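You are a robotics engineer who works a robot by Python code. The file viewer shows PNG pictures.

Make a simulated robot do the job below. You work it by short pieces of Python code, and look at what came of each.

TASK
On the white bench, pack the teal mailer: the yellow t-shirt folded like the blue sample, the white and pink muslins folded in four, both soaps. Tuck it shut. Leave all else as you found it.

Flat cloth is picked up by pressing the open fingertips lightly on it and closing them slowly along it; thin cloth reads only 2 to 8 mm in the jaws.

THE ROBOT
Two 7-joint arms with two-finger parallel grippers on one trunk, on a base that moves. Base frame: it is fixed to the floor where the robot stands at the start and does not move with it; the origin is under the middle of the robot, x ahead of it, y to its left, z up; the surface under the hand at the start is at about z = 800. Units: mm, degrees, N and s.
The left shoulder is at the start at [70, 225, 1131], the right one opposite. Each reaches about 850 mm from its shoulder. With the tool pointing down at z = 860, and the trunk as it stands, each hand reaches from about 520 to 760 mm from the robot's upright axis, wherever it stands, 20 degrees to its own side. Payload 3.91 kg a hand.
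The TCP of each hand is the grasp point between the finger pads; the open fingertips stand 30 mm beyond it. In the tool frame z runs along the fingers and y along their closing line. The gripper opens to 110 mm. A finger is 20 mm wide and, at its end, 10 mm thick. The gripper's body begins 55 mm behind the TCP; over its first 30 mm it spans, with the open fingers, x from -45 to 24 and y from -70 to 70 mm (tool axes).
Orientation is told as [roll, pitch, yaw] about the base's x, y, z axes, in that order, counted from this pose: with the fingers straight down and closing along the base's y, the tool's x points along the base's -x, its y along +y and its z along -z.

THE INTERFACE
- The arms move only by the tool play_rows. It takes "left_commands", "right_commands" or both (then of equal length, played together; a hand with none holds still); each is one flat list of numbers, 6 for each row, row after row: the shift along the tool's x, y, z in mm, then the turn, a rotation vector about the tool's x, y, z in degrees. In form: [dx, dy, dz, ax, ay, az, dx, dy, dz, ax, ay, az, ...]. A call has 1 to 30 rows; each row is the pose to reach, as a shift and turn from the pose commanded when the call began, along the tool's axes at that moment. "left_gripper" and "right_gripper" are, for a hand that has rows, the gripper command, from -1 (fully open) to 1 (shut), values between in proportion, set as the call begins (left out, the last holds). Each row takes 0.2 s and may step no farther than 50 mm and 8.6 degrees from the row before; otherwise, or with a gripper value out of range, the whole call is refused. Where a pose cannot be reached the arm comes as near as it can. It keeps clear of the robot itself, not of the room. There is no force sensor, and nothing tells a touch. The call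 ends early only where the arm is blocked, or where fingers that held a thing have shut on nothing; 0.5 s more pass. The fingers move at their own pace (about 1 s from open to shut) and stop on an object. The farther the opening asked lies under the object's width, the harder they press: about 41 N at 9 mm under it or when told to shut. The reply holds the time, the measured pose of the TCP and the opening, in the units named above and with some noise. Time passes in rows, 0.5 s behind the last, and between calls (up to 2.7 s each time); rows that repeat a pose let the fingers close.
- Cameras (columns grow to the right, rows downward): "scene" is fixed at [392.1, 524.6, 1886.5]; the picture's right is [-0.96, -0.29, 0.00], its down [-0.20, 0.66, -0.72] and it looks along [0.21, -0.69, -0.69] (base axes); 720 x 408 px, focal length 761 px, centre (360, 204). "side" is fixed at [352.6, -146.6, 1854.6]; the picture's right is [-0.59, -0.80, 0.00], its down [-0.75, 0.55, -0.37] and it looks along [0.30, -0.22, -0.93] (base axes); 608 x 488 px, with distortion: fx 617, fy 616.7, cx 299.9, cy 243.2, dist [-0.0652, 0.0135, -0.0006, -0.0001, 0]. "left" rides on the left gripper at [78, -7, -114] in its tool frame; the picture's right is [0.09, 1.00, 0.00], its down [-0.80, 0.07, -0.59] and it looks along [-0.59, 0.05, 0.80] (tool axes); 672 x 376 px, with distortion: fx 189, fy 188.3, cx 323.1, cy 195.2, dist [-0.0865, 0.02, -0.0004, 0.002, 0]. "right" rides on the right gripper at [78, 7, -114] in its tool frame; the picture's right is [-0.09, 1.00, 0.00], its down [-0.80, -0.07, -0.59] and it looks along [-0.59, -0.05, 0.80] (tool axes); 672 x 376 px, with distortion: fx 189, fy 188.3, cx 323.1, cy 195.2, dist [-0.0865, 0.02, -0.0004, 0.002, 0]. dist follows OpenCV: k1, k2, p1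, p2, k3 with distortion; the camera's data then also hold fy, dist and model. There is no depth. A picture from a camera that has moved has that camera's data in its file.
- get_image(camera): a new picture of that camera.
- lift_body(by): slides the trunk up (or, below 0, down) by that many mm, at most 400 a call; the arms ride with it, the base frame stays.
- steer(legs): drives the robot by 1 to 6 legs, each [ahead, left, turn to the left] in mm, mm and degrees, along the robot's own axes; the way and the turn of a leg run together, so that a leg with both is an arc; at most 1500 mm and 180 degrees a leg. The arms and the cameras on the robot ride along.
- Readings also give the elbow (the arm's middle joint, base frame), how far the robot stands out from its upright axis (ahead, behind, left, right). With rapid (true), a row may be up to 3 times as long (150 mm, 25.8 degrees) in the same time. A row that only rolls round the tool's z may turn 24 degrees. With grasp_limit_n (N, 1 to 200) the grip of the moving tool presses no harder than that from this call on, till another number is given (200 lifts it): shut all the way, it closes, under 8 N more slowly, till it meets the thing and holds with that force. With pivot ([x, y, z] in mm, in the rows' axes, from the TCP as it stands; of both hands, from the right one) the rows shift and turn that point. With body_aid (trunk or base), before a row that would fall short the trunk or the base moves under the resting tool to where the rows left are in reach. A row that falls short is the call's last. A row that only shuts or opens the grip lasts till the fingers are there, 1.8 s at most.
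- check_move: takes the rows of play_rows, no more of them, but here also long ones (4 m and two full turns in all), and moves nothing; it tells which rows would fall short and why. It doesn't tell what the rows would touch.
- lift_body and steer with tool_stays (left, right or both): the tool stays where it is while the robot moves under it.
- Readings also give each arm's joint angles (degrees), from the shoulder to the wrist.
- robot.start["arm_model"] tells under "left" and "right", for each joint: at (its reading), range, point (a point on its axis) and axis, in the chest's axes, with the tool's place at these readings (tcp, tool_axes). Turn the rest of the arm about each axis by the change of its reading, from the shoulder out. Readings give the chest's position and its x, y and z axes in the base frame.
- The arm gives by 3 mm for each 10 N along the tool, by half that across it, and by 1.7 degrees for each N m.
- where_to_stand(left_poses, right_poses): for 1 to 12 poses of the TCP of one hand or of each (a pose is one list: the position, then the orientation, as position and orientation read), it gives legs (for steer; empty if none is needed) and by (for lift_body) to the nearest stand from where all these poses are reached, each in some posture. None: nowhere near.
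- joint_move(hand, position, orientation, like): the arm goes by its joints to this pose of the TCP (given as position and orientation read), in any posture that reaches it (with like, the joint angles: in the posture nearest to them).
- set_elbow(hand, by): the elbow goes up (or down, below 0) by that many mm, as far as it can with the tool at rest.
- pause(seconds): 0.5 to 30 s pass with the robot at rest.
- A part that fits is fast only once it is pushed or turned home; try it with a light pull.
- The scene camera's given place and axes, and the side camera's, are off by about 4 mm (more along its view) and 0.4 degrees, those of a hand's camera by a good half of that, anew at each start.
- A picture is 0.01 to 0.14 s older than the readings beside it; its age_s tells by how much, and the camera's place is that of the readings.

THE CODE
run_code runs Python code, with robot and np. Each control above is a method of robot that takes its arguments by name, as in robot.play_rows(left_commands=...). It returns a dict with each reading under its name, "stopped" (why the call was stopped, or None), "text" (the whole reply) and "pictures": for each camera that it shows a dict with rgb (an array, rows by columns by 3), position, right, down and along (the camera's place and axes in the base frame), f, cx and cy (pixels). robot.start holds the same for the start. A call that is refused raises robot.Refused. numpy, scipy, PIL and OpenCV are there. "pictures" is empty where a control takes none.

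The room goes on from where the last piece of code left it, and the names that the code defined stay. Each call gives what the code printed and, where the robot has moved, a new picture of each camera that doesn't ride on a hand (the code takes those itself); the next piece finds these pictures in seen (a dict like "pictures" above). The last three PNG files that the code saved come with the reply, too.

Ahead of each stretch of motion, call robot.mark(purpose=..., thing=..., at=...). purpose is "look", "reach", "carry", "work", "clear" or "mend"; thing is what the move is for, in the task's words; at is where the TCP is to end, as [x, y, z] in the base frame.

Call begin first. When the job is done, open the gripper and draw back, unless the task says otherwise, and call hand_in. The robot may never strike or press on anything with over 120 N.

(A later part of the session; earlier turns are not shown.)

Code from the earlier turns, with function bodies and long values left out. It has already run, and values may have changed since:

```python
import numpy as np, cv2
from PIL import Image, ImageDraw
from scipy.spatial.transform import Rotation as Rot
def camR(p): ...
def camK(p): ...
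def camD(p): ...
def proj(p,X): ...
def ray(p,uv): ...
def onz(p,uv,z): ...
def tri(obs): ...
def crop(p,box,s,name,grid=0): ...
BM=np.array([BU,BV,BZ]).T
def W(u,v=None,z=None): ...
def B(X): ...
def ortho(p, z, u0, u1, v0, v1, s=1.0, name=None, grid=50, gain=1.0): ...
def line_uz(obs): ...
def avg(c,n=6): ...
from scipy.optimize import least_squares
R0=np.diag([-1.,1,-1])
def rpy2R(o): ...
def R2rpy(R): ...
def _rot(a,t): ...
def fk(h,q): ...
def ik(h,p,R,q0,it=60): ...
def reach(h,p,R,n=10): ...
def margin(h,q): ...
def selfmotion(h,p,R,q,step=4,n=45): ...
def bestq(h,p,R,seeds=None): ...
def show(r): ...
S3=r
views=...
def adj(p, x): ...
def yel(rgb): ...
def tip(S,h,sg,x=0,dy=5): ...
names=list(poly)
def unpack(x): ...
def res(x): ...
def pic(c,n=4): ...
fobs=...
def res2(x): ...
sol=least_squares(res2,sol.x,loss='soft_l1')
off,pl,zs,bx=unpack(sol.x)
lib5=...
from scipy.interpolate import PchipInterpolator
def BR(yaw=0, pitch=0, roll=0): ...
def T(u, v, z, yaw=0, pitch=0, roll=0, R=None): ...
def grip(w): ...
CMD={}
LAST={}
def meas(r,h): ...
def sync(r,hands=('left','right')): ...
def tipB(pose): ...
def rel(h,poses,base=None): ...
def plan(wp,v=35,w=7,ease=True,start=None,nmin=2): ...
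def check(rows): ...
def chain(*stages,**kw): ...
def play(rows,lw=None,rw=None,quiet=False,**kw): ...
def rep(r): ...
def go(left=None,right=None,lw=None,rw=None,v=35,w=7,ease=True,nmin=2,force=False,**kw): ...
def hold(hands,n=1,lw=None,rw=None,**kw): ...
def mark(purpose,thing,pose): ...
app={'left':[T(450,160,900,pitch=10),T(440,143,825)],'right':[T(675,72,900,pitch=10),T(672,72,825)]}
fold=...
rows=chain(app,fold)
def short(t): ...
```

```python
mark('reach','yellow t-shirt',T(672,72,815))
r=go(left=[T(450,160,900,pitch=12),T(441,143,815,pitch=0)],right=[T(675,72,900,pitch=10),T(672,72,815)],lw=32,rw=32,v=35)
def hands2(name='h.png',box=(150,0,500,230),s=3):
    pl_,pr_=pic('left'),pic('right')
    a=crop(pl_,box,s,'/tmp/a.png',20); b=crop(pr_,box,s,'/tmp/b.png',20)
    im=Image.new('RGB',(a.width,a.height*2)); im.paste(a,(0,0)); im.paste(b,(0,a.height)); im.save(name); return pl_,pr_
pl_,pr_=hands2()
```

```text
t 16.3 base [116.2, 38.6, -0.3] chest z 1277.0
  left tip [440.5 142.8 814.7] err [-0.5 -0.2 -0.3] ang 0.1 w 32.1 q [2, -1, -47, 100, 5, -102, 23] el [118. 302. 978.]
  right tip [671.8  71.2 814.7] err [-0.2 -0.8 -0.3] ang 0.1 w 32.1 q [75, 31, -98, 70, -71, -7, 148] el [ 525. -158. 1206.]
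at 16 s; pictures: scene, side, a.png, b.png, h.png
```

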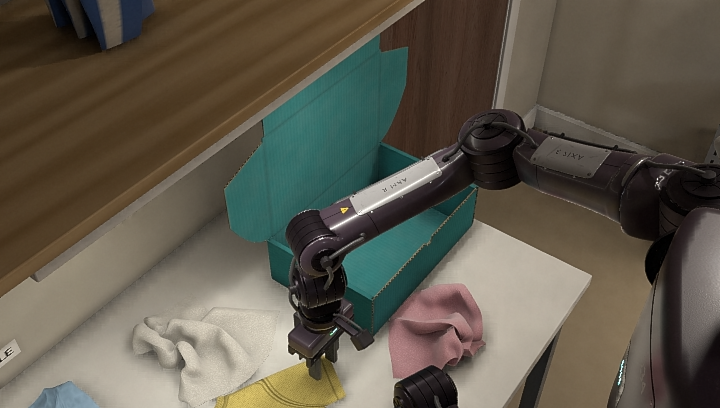

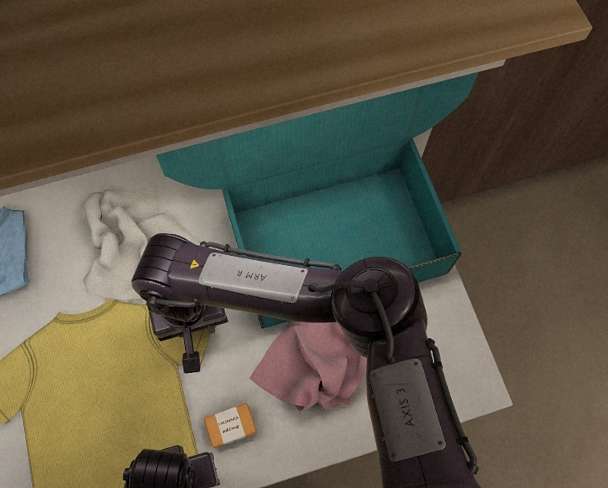

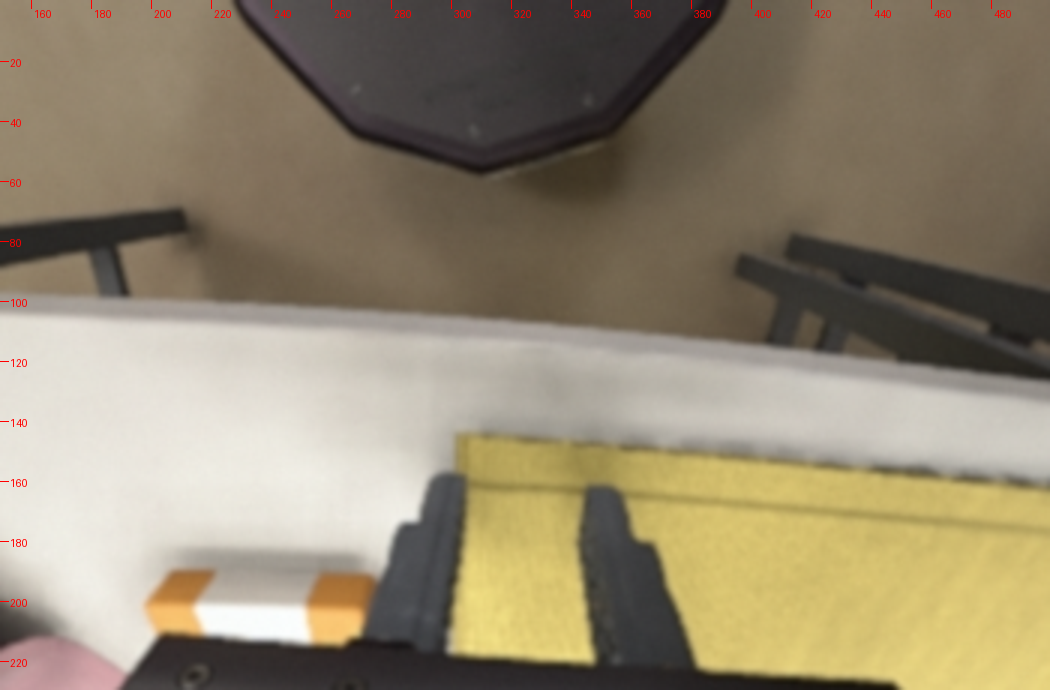

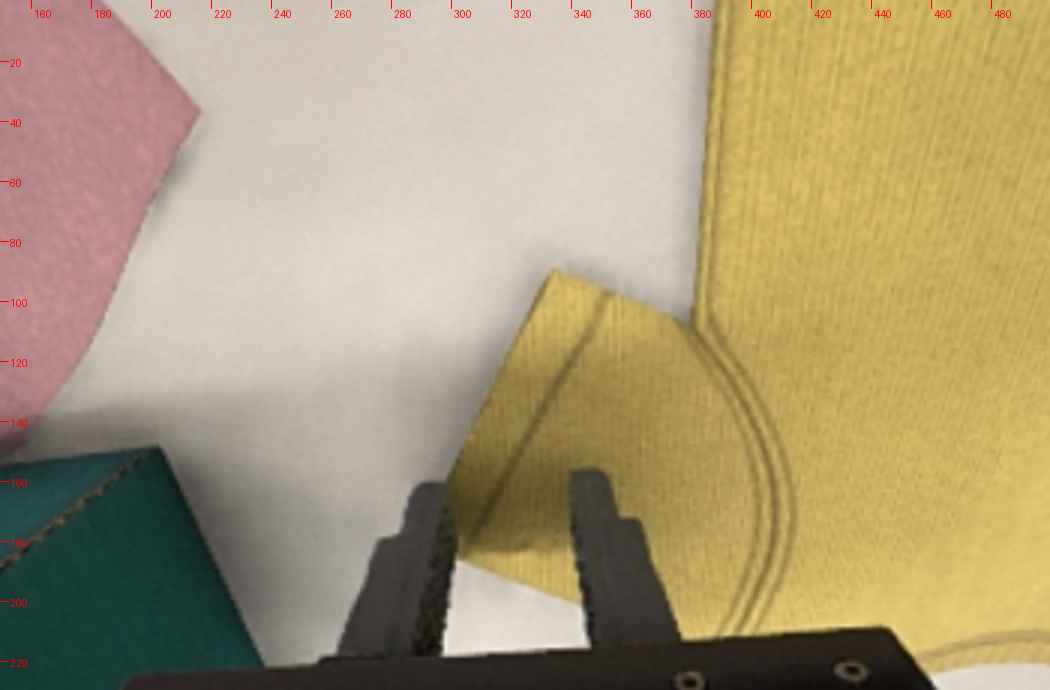

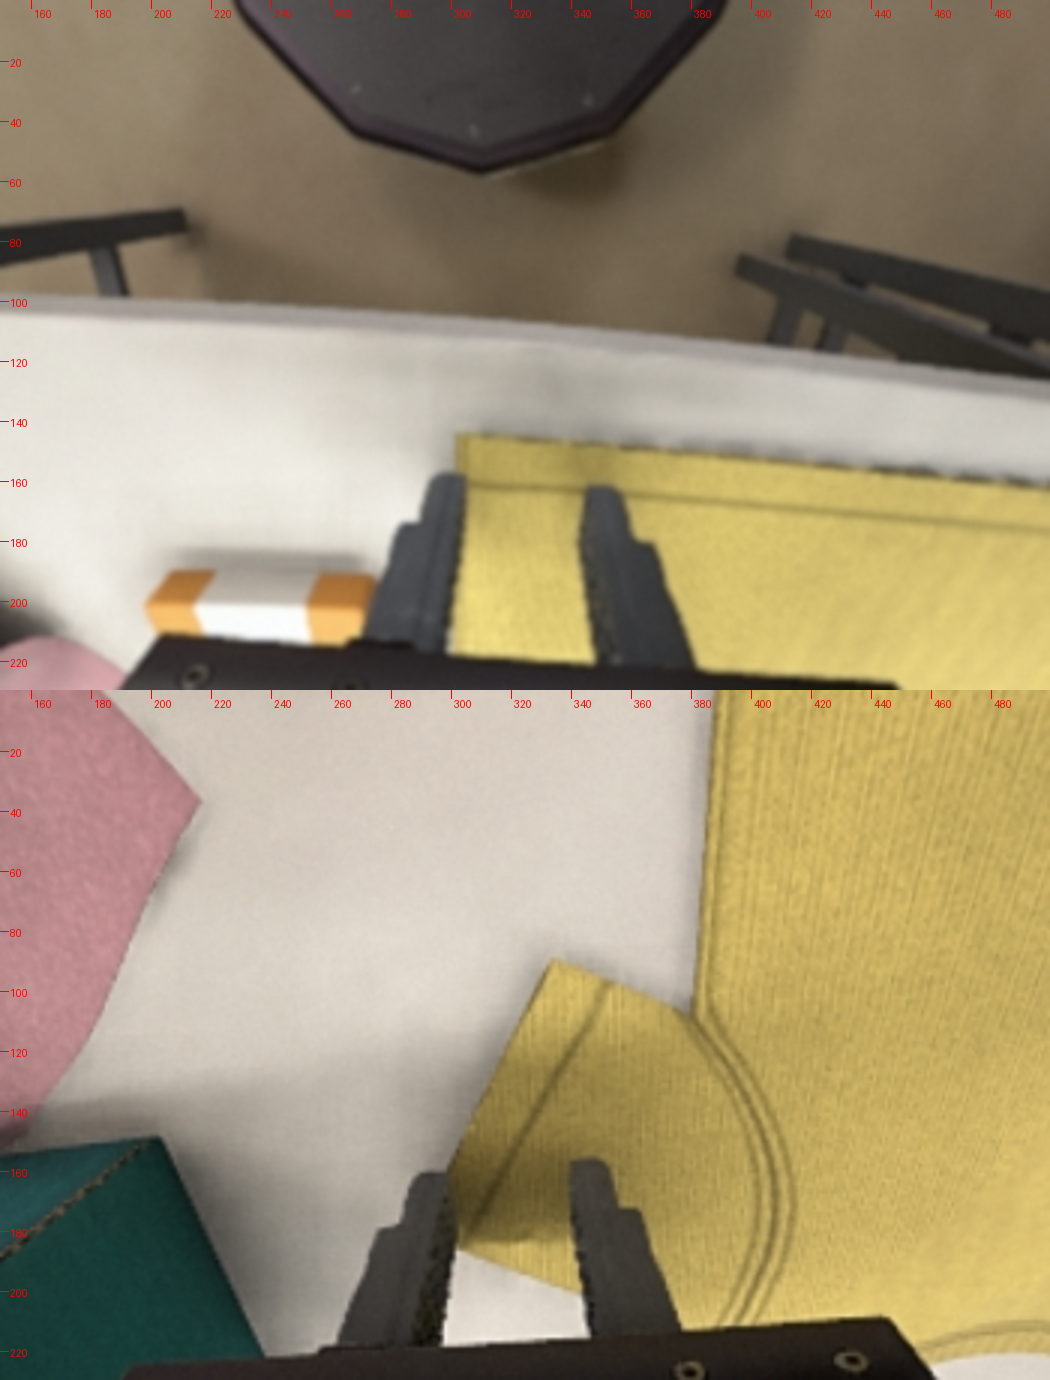

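```python
def crop(p,box,s,name=None,grid=0,gain=1.0):
    im=Image.fromarray(np.clip(p['rgb']*gain,0,255).astype(np.uint8)).crop(box); im=im.resize((int(im.width*s),int(im.height*s)),Image.BICUBIC)
    if grid:
        d=ImageDraw.Draw(im)
        for u in range((box[0]//grid+1)*grid,box[2],grid):
            X=(u-box[0]+.5)*s; d.line([(X,0),(X,8)],fill=(255,0,0)); d.text((X+2,8),str(u),fill=(255,0,0))
        for v in range((box[1]//grid+1)*grid,box[3],grid):
            Y=(v-box[1]+.5)*s; d.line([(0,Y),(8,Y)],fill=(255,0,0)); d.text((10,Y-4),str(v),fill=(255,0,0))
    if name: im.save(name)
    return im
def tile(ims,cols,name):
    w=max(i.width for i in ims); h=max(i.height for i in ims); im=Image.new('RGB',(w*cols,h*((len(ims)+cols-1)//cols)))
    for i,q in enumerate(ims): im.paste(q,((i%cols)*w,(i//cols)*h))
    im.save(name)
def hands2(name='h.png',box=(180,40,470,230),s=2.6):
    a,b=pic('left'),pic('right'); tile([crop(a,box,s,None,20),crop(b,box,s,None,20)],2,name); return a,b
print(B(onz(pl_,[301,144],802)),B(onz(pr_,[[333.5,88.5],[380.5,107],[298,160]],802)),B(onz(pr_,[203,148],800)))
for pit in (0,10,20):
  for rl in (-15,-25,-35):
    f={'left':[T(441,143,801),T(441,155,822,roll=rl/3,pitch=pit/2),T(441,185,828,roll=rl,pitch=pit),T(441,194,812,roll=rl,pitch=pit)]}
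    print('L',pit,rl,short(check(chain(f))))
for pit in (0,10,20):
  for rl in (0,-15,-25):
    f={'right':[T(672,72,801),T(672,110,850,pitch=pit/2),T(672,200,870,roll=rl,pitch=pit),T(672,250,815,roll=rl,pitch=pit)]}
    print('R',pit,rl,short(check(chain(f))))
```

```text
[424.6181931  121.87283669 802.        ] [[611.55962672  86.58883979 802.        ]
 [627.60624024 122.3113381  802.        ]
 [666.95510227  51.06352598 802.        ]] [646.79288206 -33.82676316 800.        ]
L 0 -15 left hand would fall short: row 3, 4, 5 (row 3: the arm would meet the robot's body; short by 20.0 mm and 7.0 degrees; another posture of the arm reaches the last pose)
L 0 -25 left hand would fall short: row 3, 4, 5, 6, 7 (row 3: the arm would meet the robot's body; short by 8.0 mm and 3.0 degrees; another posture of the arm reaches the last pose)
L 0 -35 left hand would fall short: row 3, 4, 5, 6, 7, 8 (row 3: the arm would meet the robot's body; short by 9.0 mm and 4.0 degrees; another posture of the arm reaches the last pose)
L 10 -15 left hand would fall short: row 5, 6 (row 5: the arm would meet the robot's body; short by 7.0 mm and 1.0 degrees; another posture of the arm reaches the last pose)
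L 10 -25 left hand would fall short: row 4, 5, 6, 7 (row 4: the arm would meet the robot's body; short by 5.0 mm and 3.0 degrees; another posture of the arm reaches the last pose)
L 10 -35 left hand would fall short: row 5, 6, 7, 8, 9 (row 5: the arm would meet the robot's body; short by 12.0 mm and 9.0 degrees; another posture of the arm reaches the last pose)
L 20 -15 every row is in reach
L 20 -25 left hand would fall short: row 5 (row 5: the arm would meet the robot's body; short by 4.0 mm and 2.0 degrees; another posture of the arm reaches the last pose)
L 20 -35 left hand would fall short: row 5, 6, 7, 8, 9 (row 5: the arm would meet the robot's body; short by 7.0 mm and 5.0 degrees; another posture of the arm reaches the last pose)
R 0 0 every row is in reach
R 0 -15 right hand would fall short: row 7, 8, 9 (row 7: joint 3 at its end (1 is at the shoulder); short by 27.0 mm and 0.0 degrees; the last pose is in reach with the trunk moved by -150.0 mm)
R 0 -25 right hand would fall short: row 8, 9, 10, 11, 12 (row 8: joint 3 at its end (1 is at the shoulder); short by 22.0 mm and 5.0 degrees; the last pose is in reach with the trunk moved by -150.0 mm)
R 10 0 every row is in reach
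R 10 -15 right hand would fall short: row 8 (row 8: the arm would meet the robot's body; short by 28.0 mm and 0.0 degrees; another posture of the arm reaches the last pose)
R 10 -25 right hand would fall short: row 8, 9, 10, 11, 12 (row 8: the arm would meet the robot's body; short by 4.0 mm and 1.0 degrees; the last pose is in reach with the trunk moved by -50.0 mm)
R 20 0 every row is in reach
R 20 -15 every row is in reach
R 20 -25 right hand would fall short: row 10, 11, 12 (row 10: the arm would meet the robot's body; short by 22.0 mm and 0.0 degrees; the last pose is in reach with the trunk moved by -100.0 mm)
at 16 s; pictures: scene, side
```

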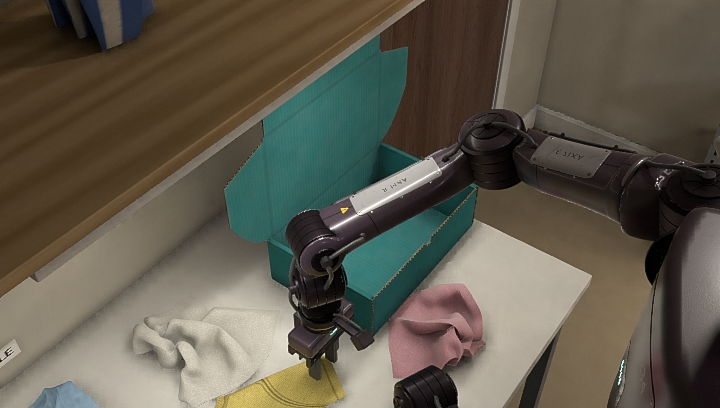

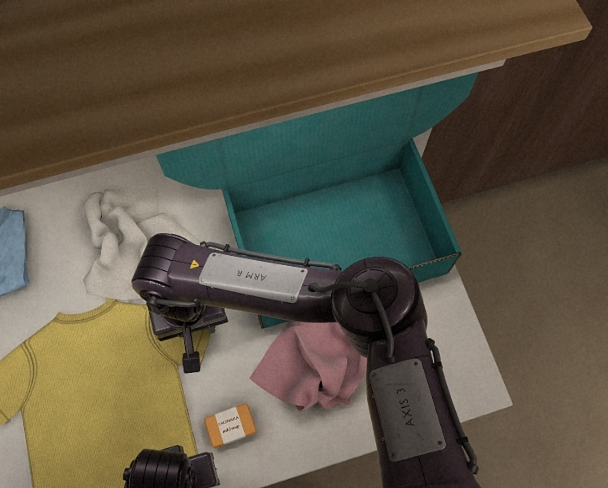

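```python
def chest(r=None):
    r=r or LAST['r']; return np.array(r['chest position']),np.array(r['chest axes']).T
def loc(pose,ch=None):
    c,Rc=ch or chest(); return Rc.T@(pose[0]-c),Rc.T@pose[1]
def segd(p,a,b):
    t=np.clip((p-a)@(b-a)/((b-a)@(b-a)),0,1); return np.linalg.norm(p-a-t*(b-a))
def camgap(h,q):
    t,R,pts,axs=fk(h,q); c=t+R@np.array([82,-7 if h=='left' else 7,-118])
    return min(segd(c,pts[4]-axs[4]*25,pts[4]+axs[4]*25),segd(c,pts[3],pts[4])+5)
q=np.array(LAST['r']['left_joint angles']); print(camgap('left',q))
for pose in (T(441,143,801),T(441,185,828,roll=-30)):
    p,R=loc(pose); qq,e=ik('left',p,R,q); sm=selfmotion('left',p,R,qq,10,30)
    sm.sort(key=lambda x:x[4])
    for s in sm[::2]: print(s.round(),round(camgap('left',s)),fk('left',s)[2][3].round())
    print()
```

```text
49.69492251445191
[  -0.  -20.  -18.   87.  -80. -110.   80.] 95 [  86.  116. -279.]
[  -0.  -15.  -24.   90.  -66. -105.   70.] 95 [  84.  141. -288.]
[  -1.  -11.  -29.   93.  -50. -103.   60.] 87 [  82.  161. -293.]
[  -1.   -7.  -34.   96.  -35. -101.   49.] 77 [  81.  177. -296.]
[   0.   -4.  -39.   97.  -19. -100.   38.] 67 [  84.  191. -298.]
[   1.   -2.  -44.   98.   -3. -100.   28.] 56 [  90.  202. -299.]
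[   3.   -0.  -49.   97.   13. -100.   17.] 46 [  99.  209. -298.]
[   6.    0.  -54.   96.   28. -101.    6.] 39 [ 111.  213. -297.]
[   9.    1.  -59.   94.   44. -102.   -5.] 35 [ 127.  213. -294.]
[  13.    1.  -64.   92.   59. -104.  -15.] 36 [ 145.  212. -290.]
[  18.    0.  -69.   88.   74. -108.  -25.] 40 [ 168.  209. -283.]

[  -9.  -21.  -14.  103.   29. -105.  -36.] 51 [  43.  115. -278.]
[  -6.  -17.  -18.  102.   45. -107.  -46.] 60 [  55.  133. -285.]
[  -3.  -13.  -23.  100.   60. -110.  -55.] 67 [  73.  153. -291.]
at 16 s; pictures: none, as the robot has not moved
```

```python
mark('reach','yellow t-shirt',T(672,70,799.5))
r=go(left=[T(440,142,799.5)],right=[T(672,71,799.5)],v=8)
```

```text
t 17.6 base [116.2, 38.6, -0.3] chest z 1277.2
  left tip [439.4 142.2 802. ] err [-0.6  0.2  2.5] ang 0.3 w 32.1 q [2, 0, -47, 98, 5, -100, 23] el [116. 302. 978.]
  right tip [672.6  71.1 802.5] err [0.6 0.1 3. ] ang 0.1 w 32.1 q [74, 30, -98, 68, -69, -7, 147] el [ 524. -153. 1200.]
at 18 s; pictures: scene, side
```

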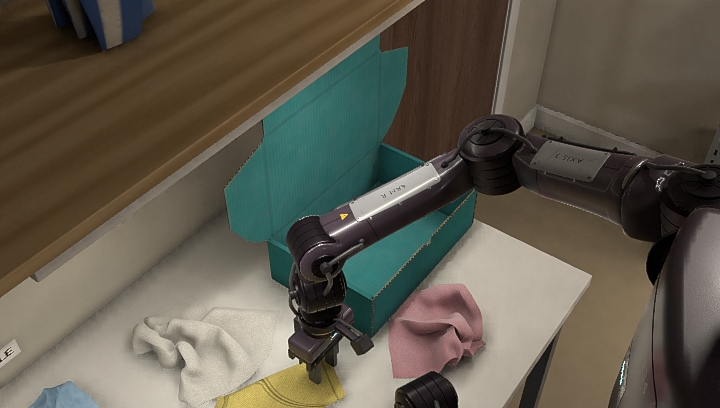

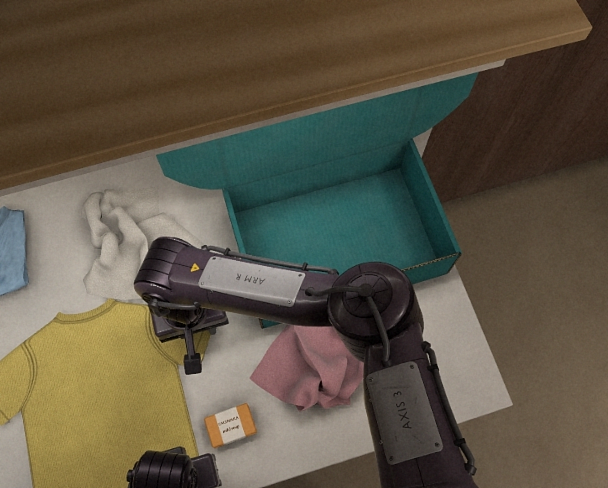

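```python
r=hold(['left','right'],6,lw=0,rw=0,grasp_limit_n=7)
pl_,pr_=hands2()
```

```text
t 21.0 base [116.2, 38.6, -0.3] chest z 1277.1
  left tip [439.5 141.9 802. ] err [-0.5 -0.1  2.5] ang 0.3 w 4.8 q [2, -1, -47, 98, 5, -100, 23] el [117. 302. 978.]
  right tip [672.7  71.8 802.5] err [0.7 0.8 3. ] ang 0.2 w 4.4 q [74, 30, -98, 67, -70, -7, 147] el [ 524. -152. 1200.]
at 21 s; pictures: scene, side, h.png
```

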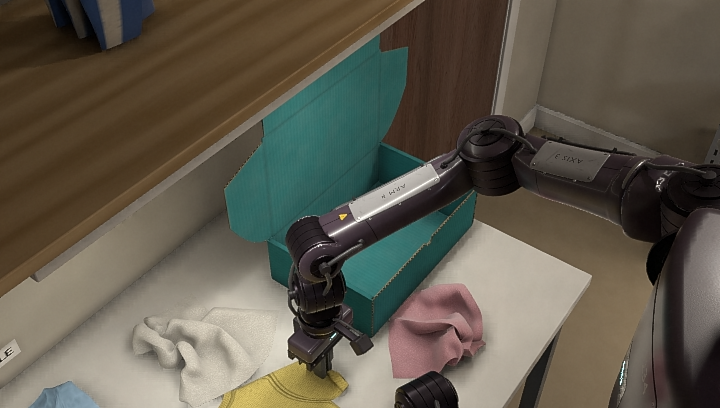

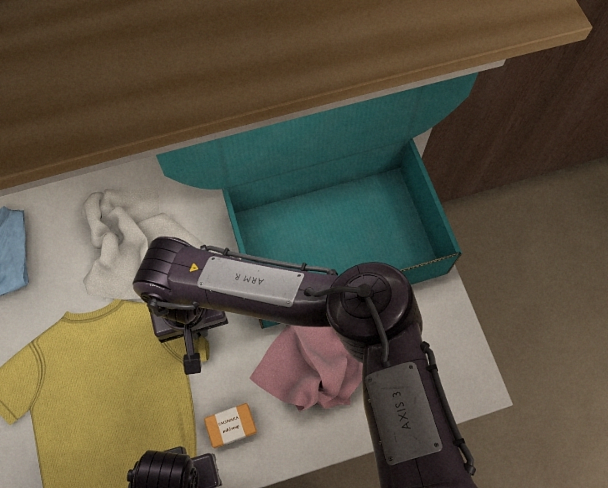

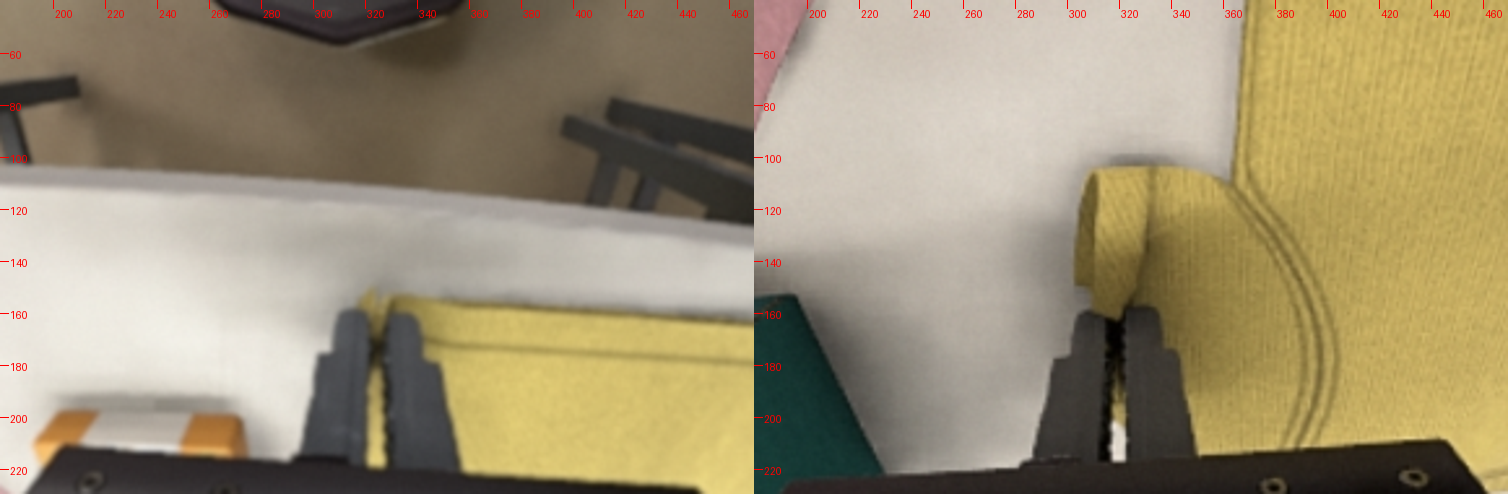

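```python
tile([crop(pl_,(285,130,385,220),7,None,10),crop(pr_,(280,85,380,215),7,None,10)],2,'c1.png')
ps=pic('side'); ortho(ps,802,400,850,0,500,2,'c2.png',50,1.2)
```

```text
at 21 s; pictures: c1.png, c2.png
```

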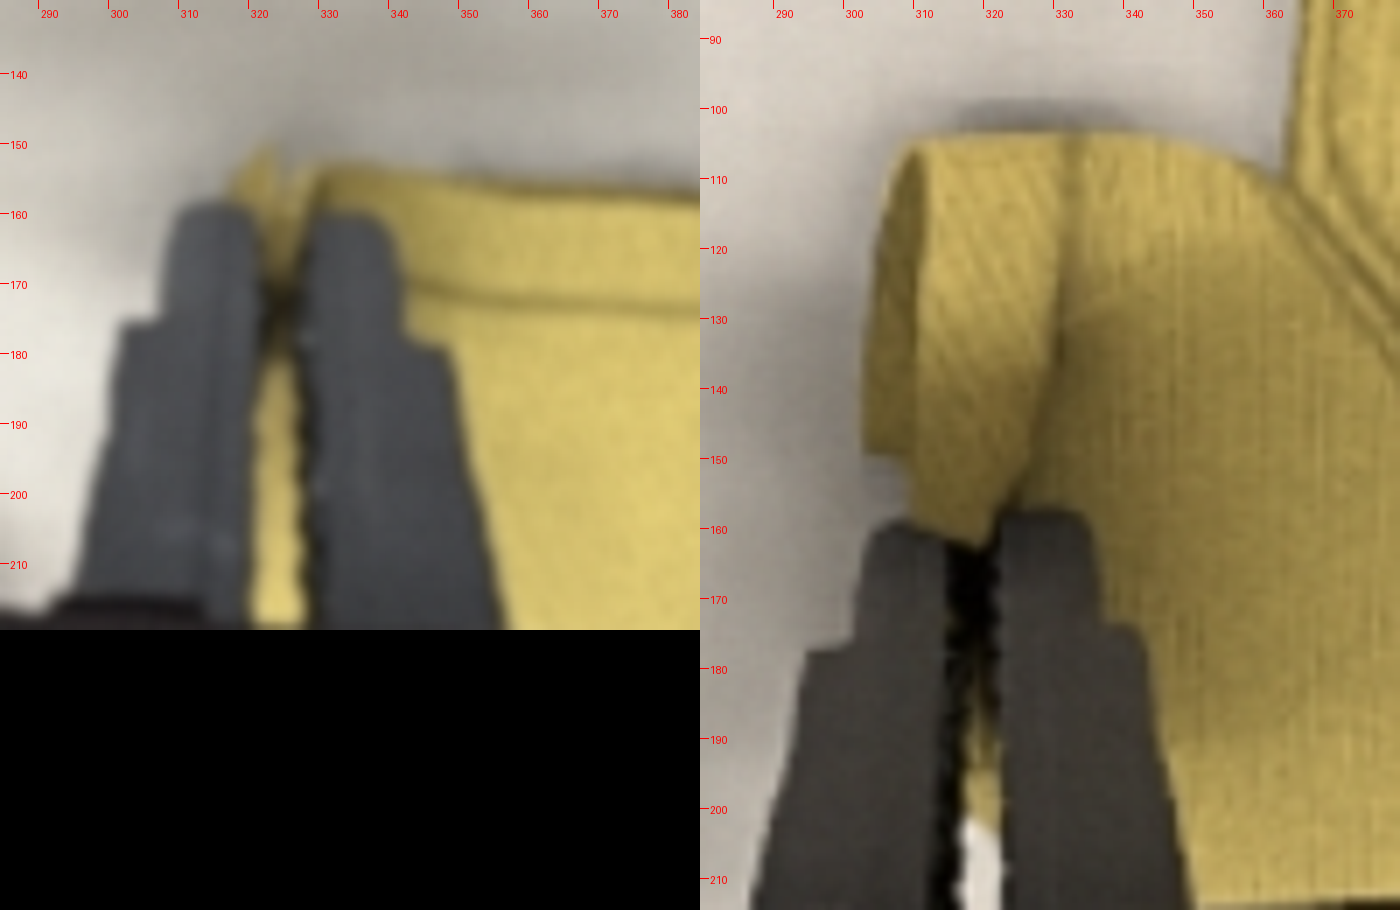

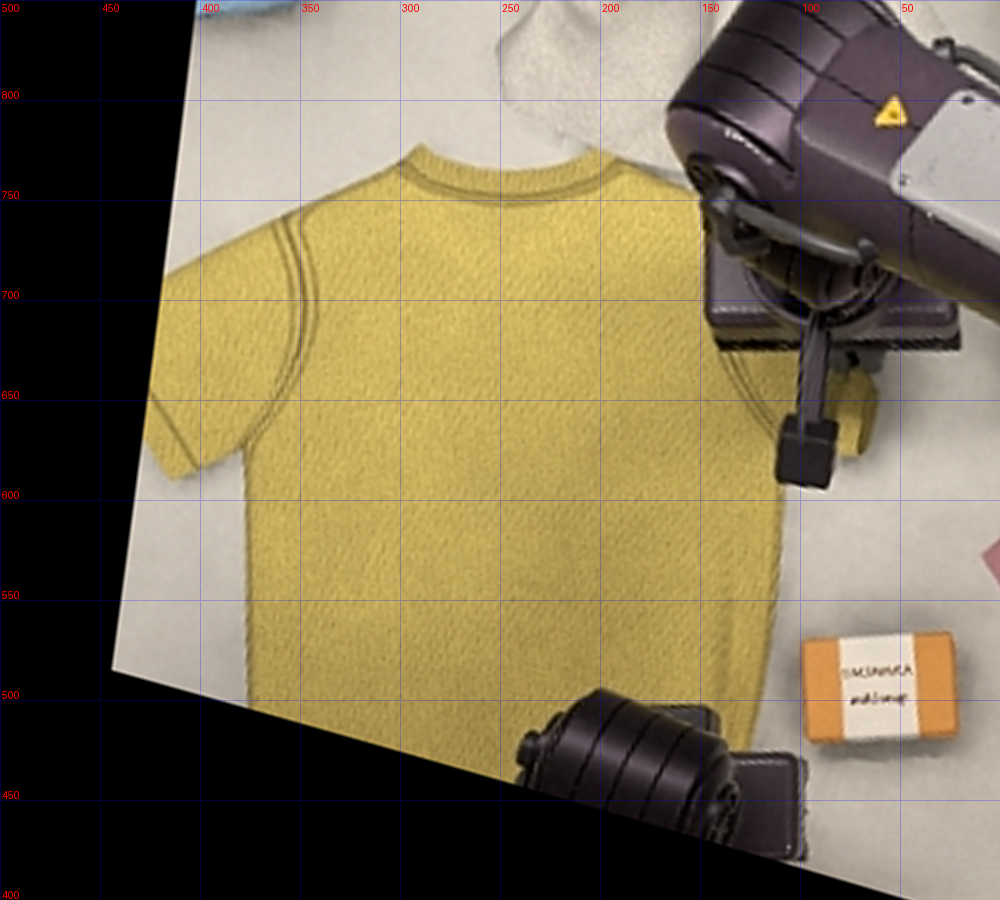

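```python
f={'left':[T(440,150,822,pitch=6),T(440,176,848,pitch=14),T(440,190,838,pitch=12),T(440,182,811,pitch=3)],
   'right':[T(672,88,840),T(671,160,895,pitch=4),T(670,228,868,pitch=6),T(669,253,813,pitch=5)]}
rows=plan(f,v=20); print(len(rows['left']),short(check(rows)))
```

```text
15 every row is in reach
at 21 s; pictures: scene, side
```

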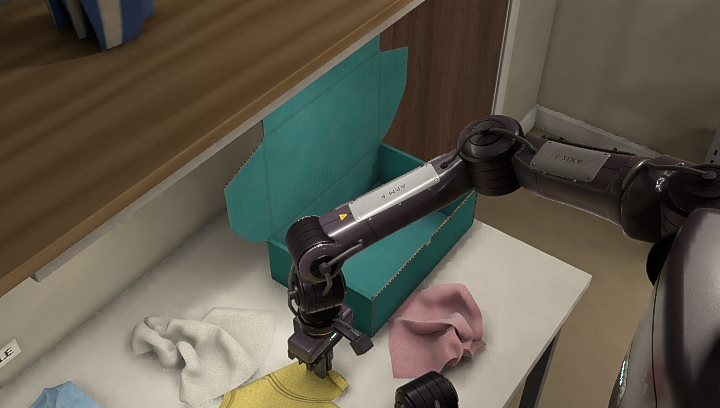

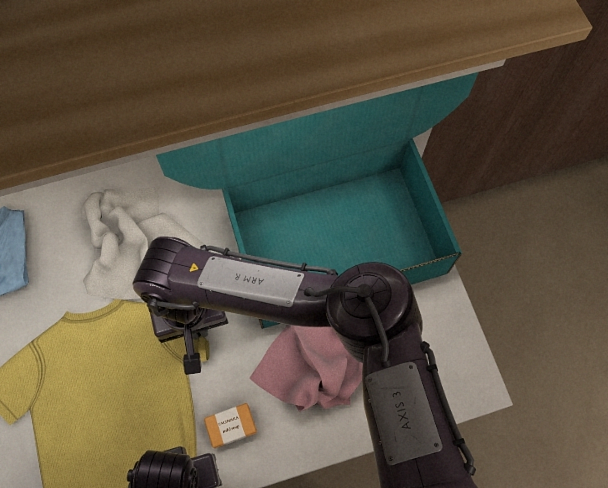

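```python
mark('work','yellow t-shirt',rows['right'][-1])
r=play(rows,grasp_limit_n=20)
pl_,pr_=hands2()
ps=pic('side'); ortho(ps,805,400,850,0,500,2,'c2.png',50,1.2)
```

```text
t 25.1 base [116.2, 38.6, -0.3] chest z 1277.9
  left tip [438.7 182.8 811.6] err [-1.3  0.8  0.6] ang 0.2 w 4.1 q [-1, 4, -43, 105, 4, -99, 19] el [ 96. 319. 978.]
  right tip [668.9 253.3 813.1] err [-0.1  0.3  0.1] ang 0.2 w 3.6 q [74, -5, -100, 34, -70, -6, 149] el [ 490.   23. 1195.]
at 25 s; pictures: scene, side, h.png, c2.png
```

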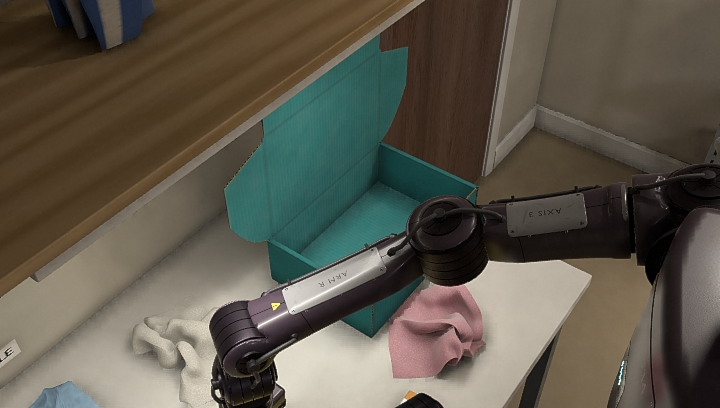

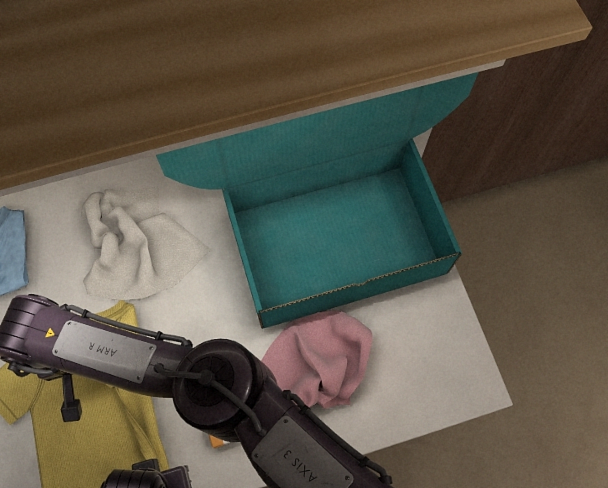

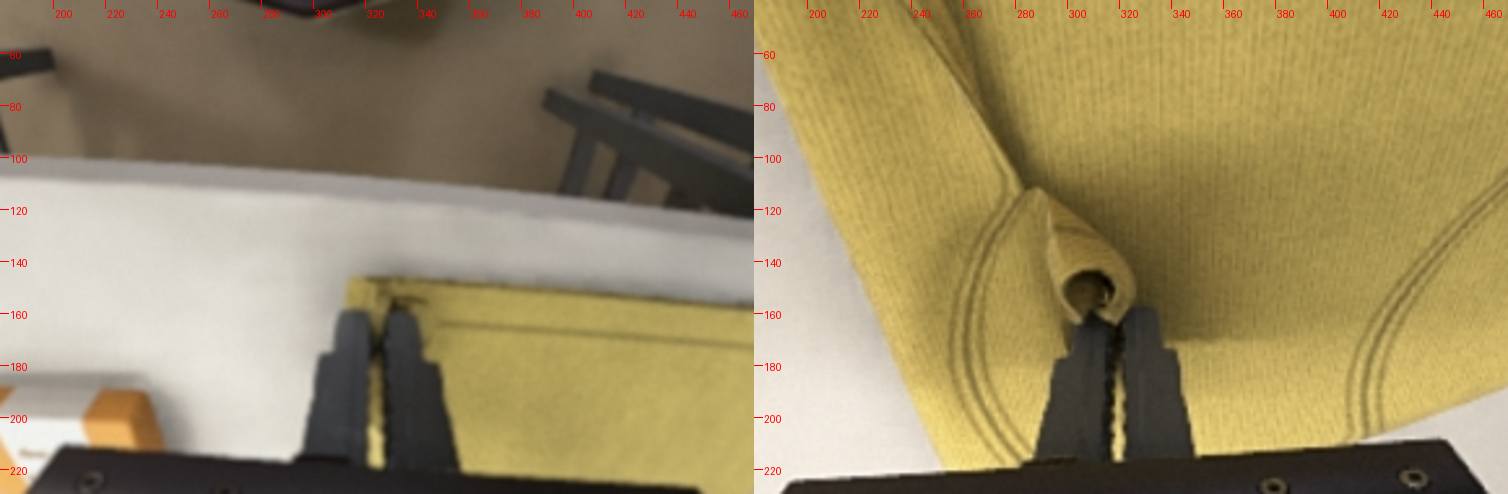

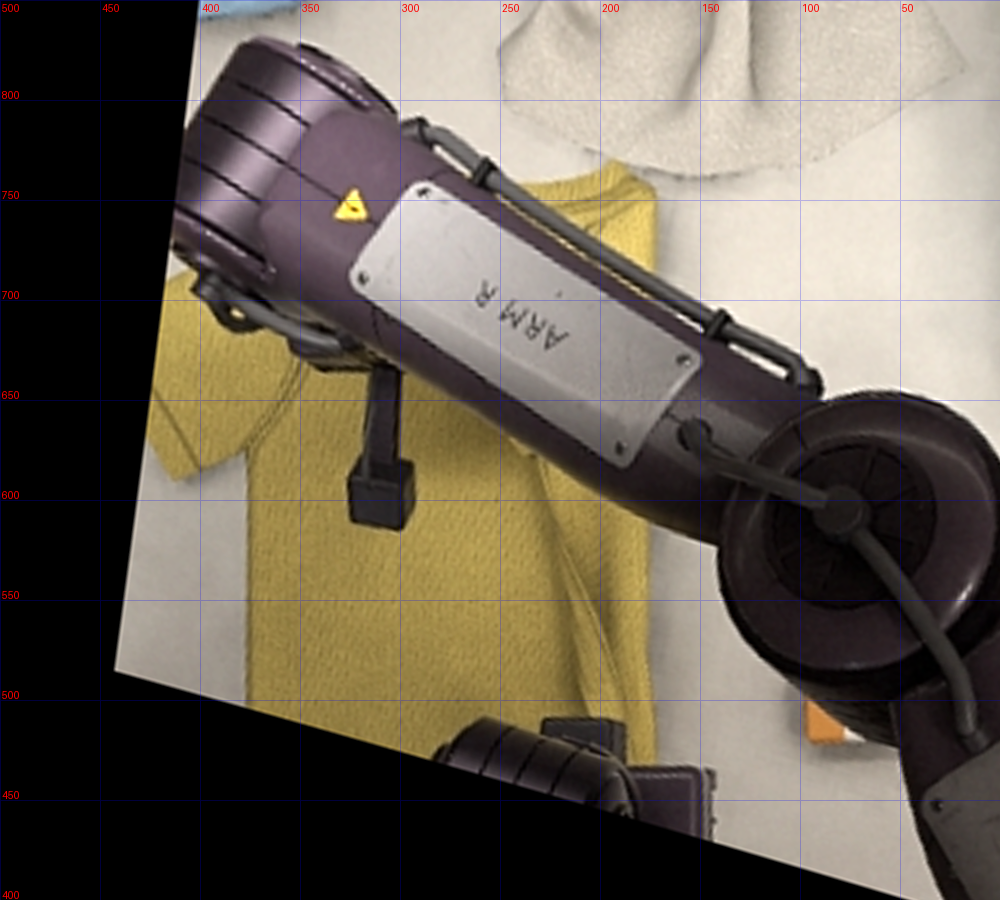

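```python
mark('work','yellow t-shirt',T(669,243,812,pitch=5))
r=go(left=[T(440,174,812,pitch=3)],right=[T(669,243,813,pitch=5)],v=10,quiet=True)
r=hold(['left','right'],1,lw=24,rw=24)
pl_,pr_=hands2('h0.png')
for rr in ({'left':[T(440,205,809,pitch=3),T(440,232,809,pitch=3),T(440,245,835,pitch=14)],'right':[T(669,275,810,pitch=8),T(669,305,810,pitch=16),T(669,312,840,pitch=20)]},):
    rows=plan(rr,v=15); print(short(check(rows)))
```

```text
t 27.4 base [116.2, 38.6, -0.3] chest z 1277.9
  left tip [439.1 174.  812.9] err [-0.9 -0.   0.9] ang 0.2 w 24.1 q [0, 3, -44, 104, 5, -100, 20] el [100. 318. 978.]
  right tip [669.1 242.3 812.5] err [ 0.1 -0.7 -0.5] ang 0.2 w 23.6 q [74, -2, -99, 38, -70, -8, 150] el [ 498.    8. 1195.]
every row is in reach
at 27 s; pictures: scene, side, h0.png
```

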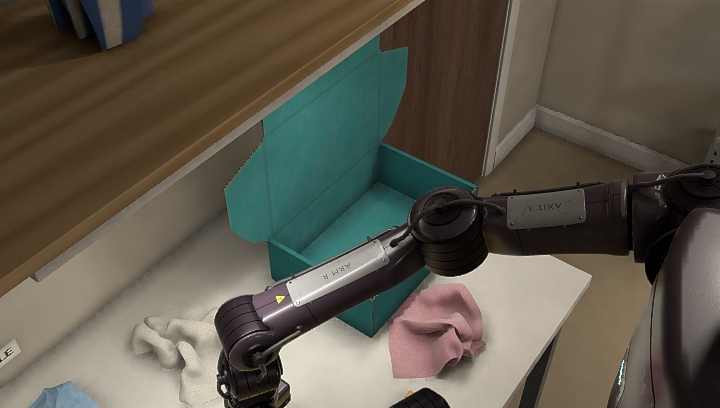

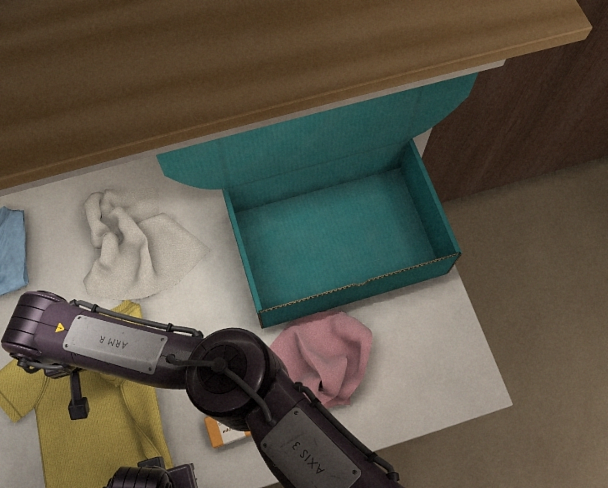

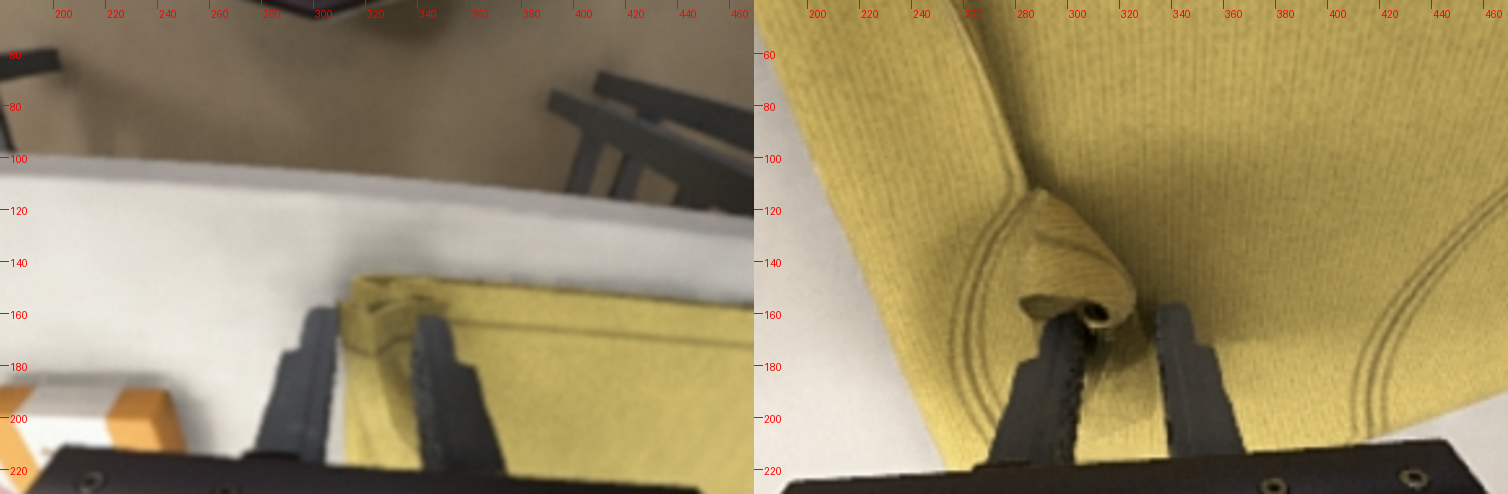

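```python
rr={'left':[T(440,180,807,pitch=2),T(440,208,806.5,pitch=2),T(440,236,807,pitch=3),T(440,255,850,pitch=18)],'right':[T(668,252,808,pitch=6),T(668,280,807.5,pitch=9),T(668,308,808,pitch=15),T(660,312,860,pitch=20)]}
rows=plan(rr,v=[10,12,12,25]); t=check(rows); print(short(t)); assert 'every' in t
mark('work','yellow t-shirt',rows['right'][-1])
r=play(rows)
pl_,pr_=hands2(box=(150,10,470,230),s=2.4)
```

```text
every row is in reach
t 30.9 base [116.2, 38.6, -0.3] chest z 1277.2
  left tip [438.1 254.7 850.7] err [-1.9 -0.3  0.7] ang 0.1 w 24.1 q [-12, 12, -30, 122, -10, -88, 23] el [ 28. 348. 985.]
  right tip [660.1 312.1 860. ] err [0.1 0.1 0. ] ang 0.1 w 23.6 q [78, -9, -99, 44, -70, -22, 161] el [ 485.   41. 1213.]
at 31 s; pictures: scene, side, h.png
```

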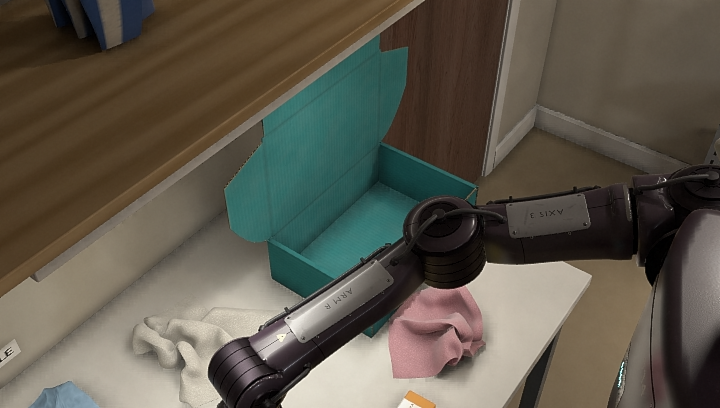

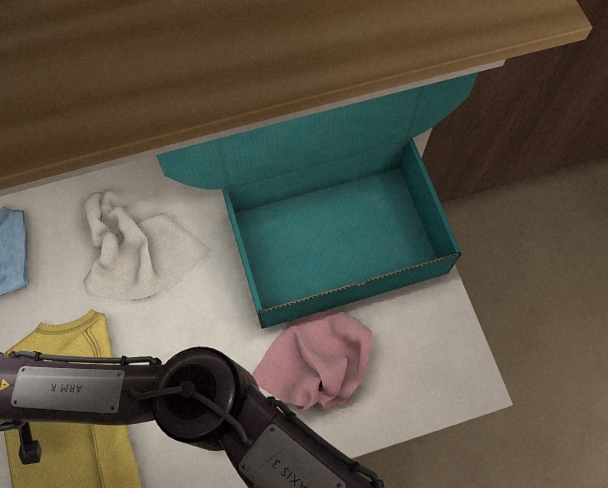

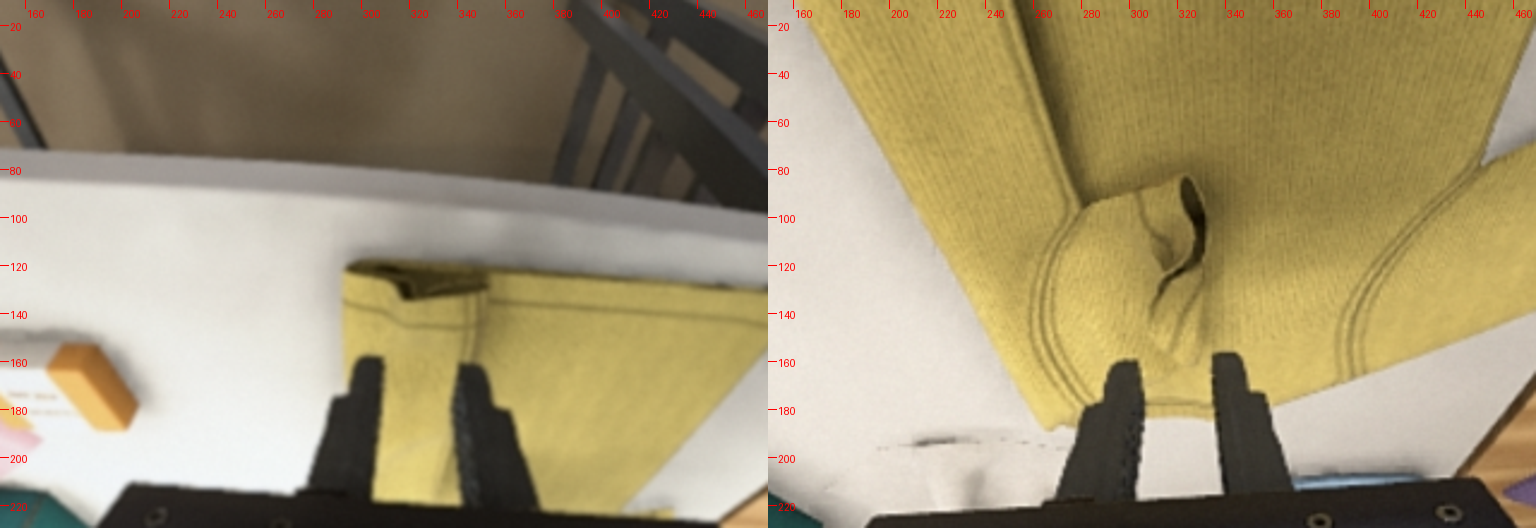

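```python
ps=pic('side')
tile([ortho(p,804,390,810,140,540,1.8,None,50,g) for p,g in ((pl_,1),(pr_,1),(ps,1.2))]+[crop(pr_,(250,60,370,190),5.8,None,10)],2,'c2.png')
```

```text
at 31 s; pictures: c2.png
```

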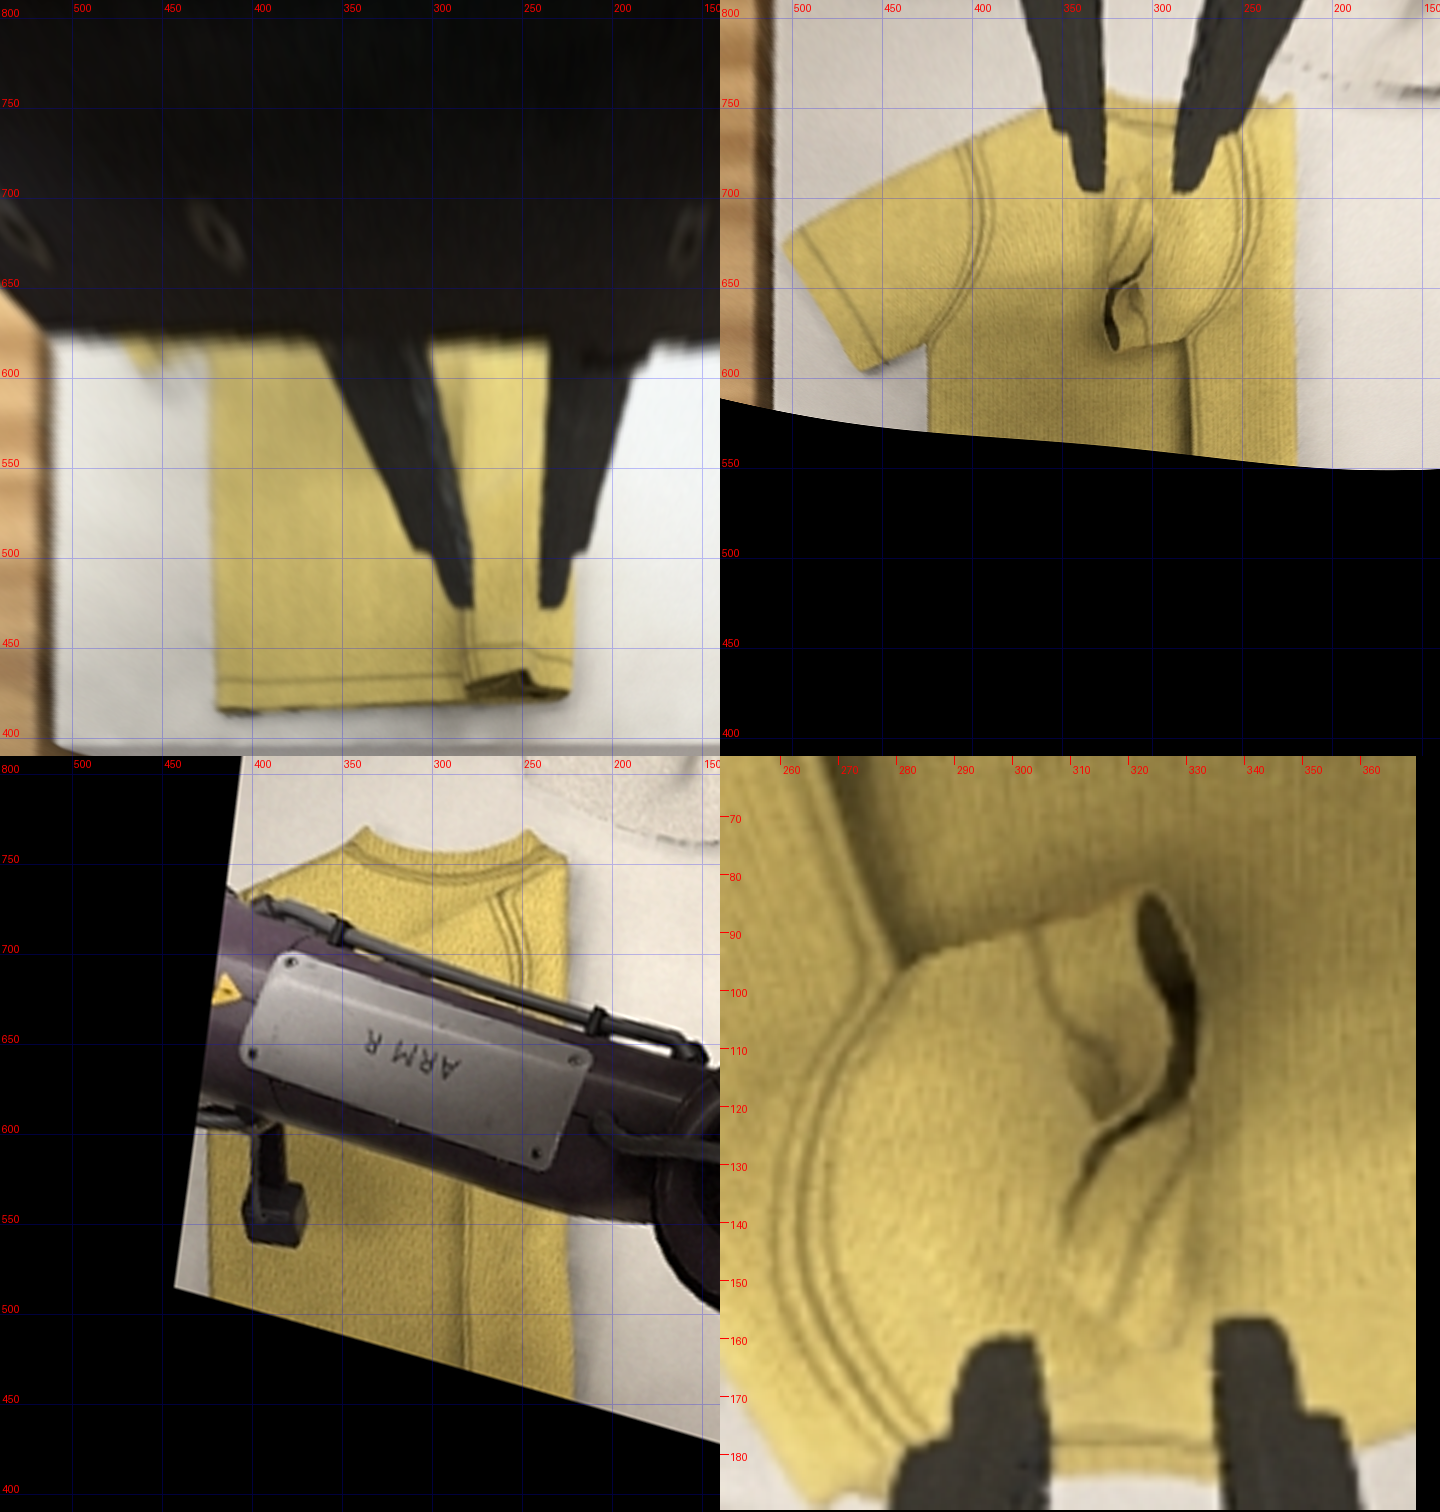

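```python
def chest_at(u,v,head=0.,z=1277.):
    Rz=Rot.from_euler('z',head,degrees=True).as_matrix(); return W(u,v,z)+Rz@np.array([4,0,0]),Rz
def evalpose(h,pose,ch,seeds=None):
    p,R=loc(pose,ch); best=None
    for s in seeds or [LAST['r'][h+'_joint angles']]:
        q,e=ik(h,p,R,s)
        if e>1: continue
        for qq in selfmotion(h,p,R,q,6,20):
            m=min(margin(h,qq).min(),camgap(h,qq)-46)
            if best is None or m>best[0]: best=(m,qq)
    return '--' if best is None else '%d %s'%(best[0],best[1].round().astype(int).tolist())
for bv in (260,290,320):
    ch=chest_at(92,bv); print(bv)
    for h,pose in (('right',T(663,482,801,yaw=15)),('right',T(663,290,812,yaw=-10,roll=45)),('left',T(430,406,801)),('left',T(430,368,812,roll=30)),('left',T(430,368,812,roll=45))):
        print('  ',h,evalpose(h,pose,ch))
```

```text
260
   right --
   right 39 [43, 49, -65, 75, -45, 14, 133]
   left 13 [-5, -4, -25, 103, -29, -101, 33]
   left --
   left --
290
   right 4 [77, -18, -142, 21, -55, 37, 151]
   right 39 [43, 52, -66, 76, -44, 17, 132]
   left 14 [-4, -3, -32, 101, -22, -101, 34]
   left --
   left --
320
   right 18 [54, -5, -30, 29, -66, -66, 91]
   right 40 [42, 56, -67, 76, -44, 20, 131]
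   left 14 [-2, -2, -38, 100, -16, -100, 34]
   left --
   left --
at 31 s; pictures: none, as the robot has not moved
```

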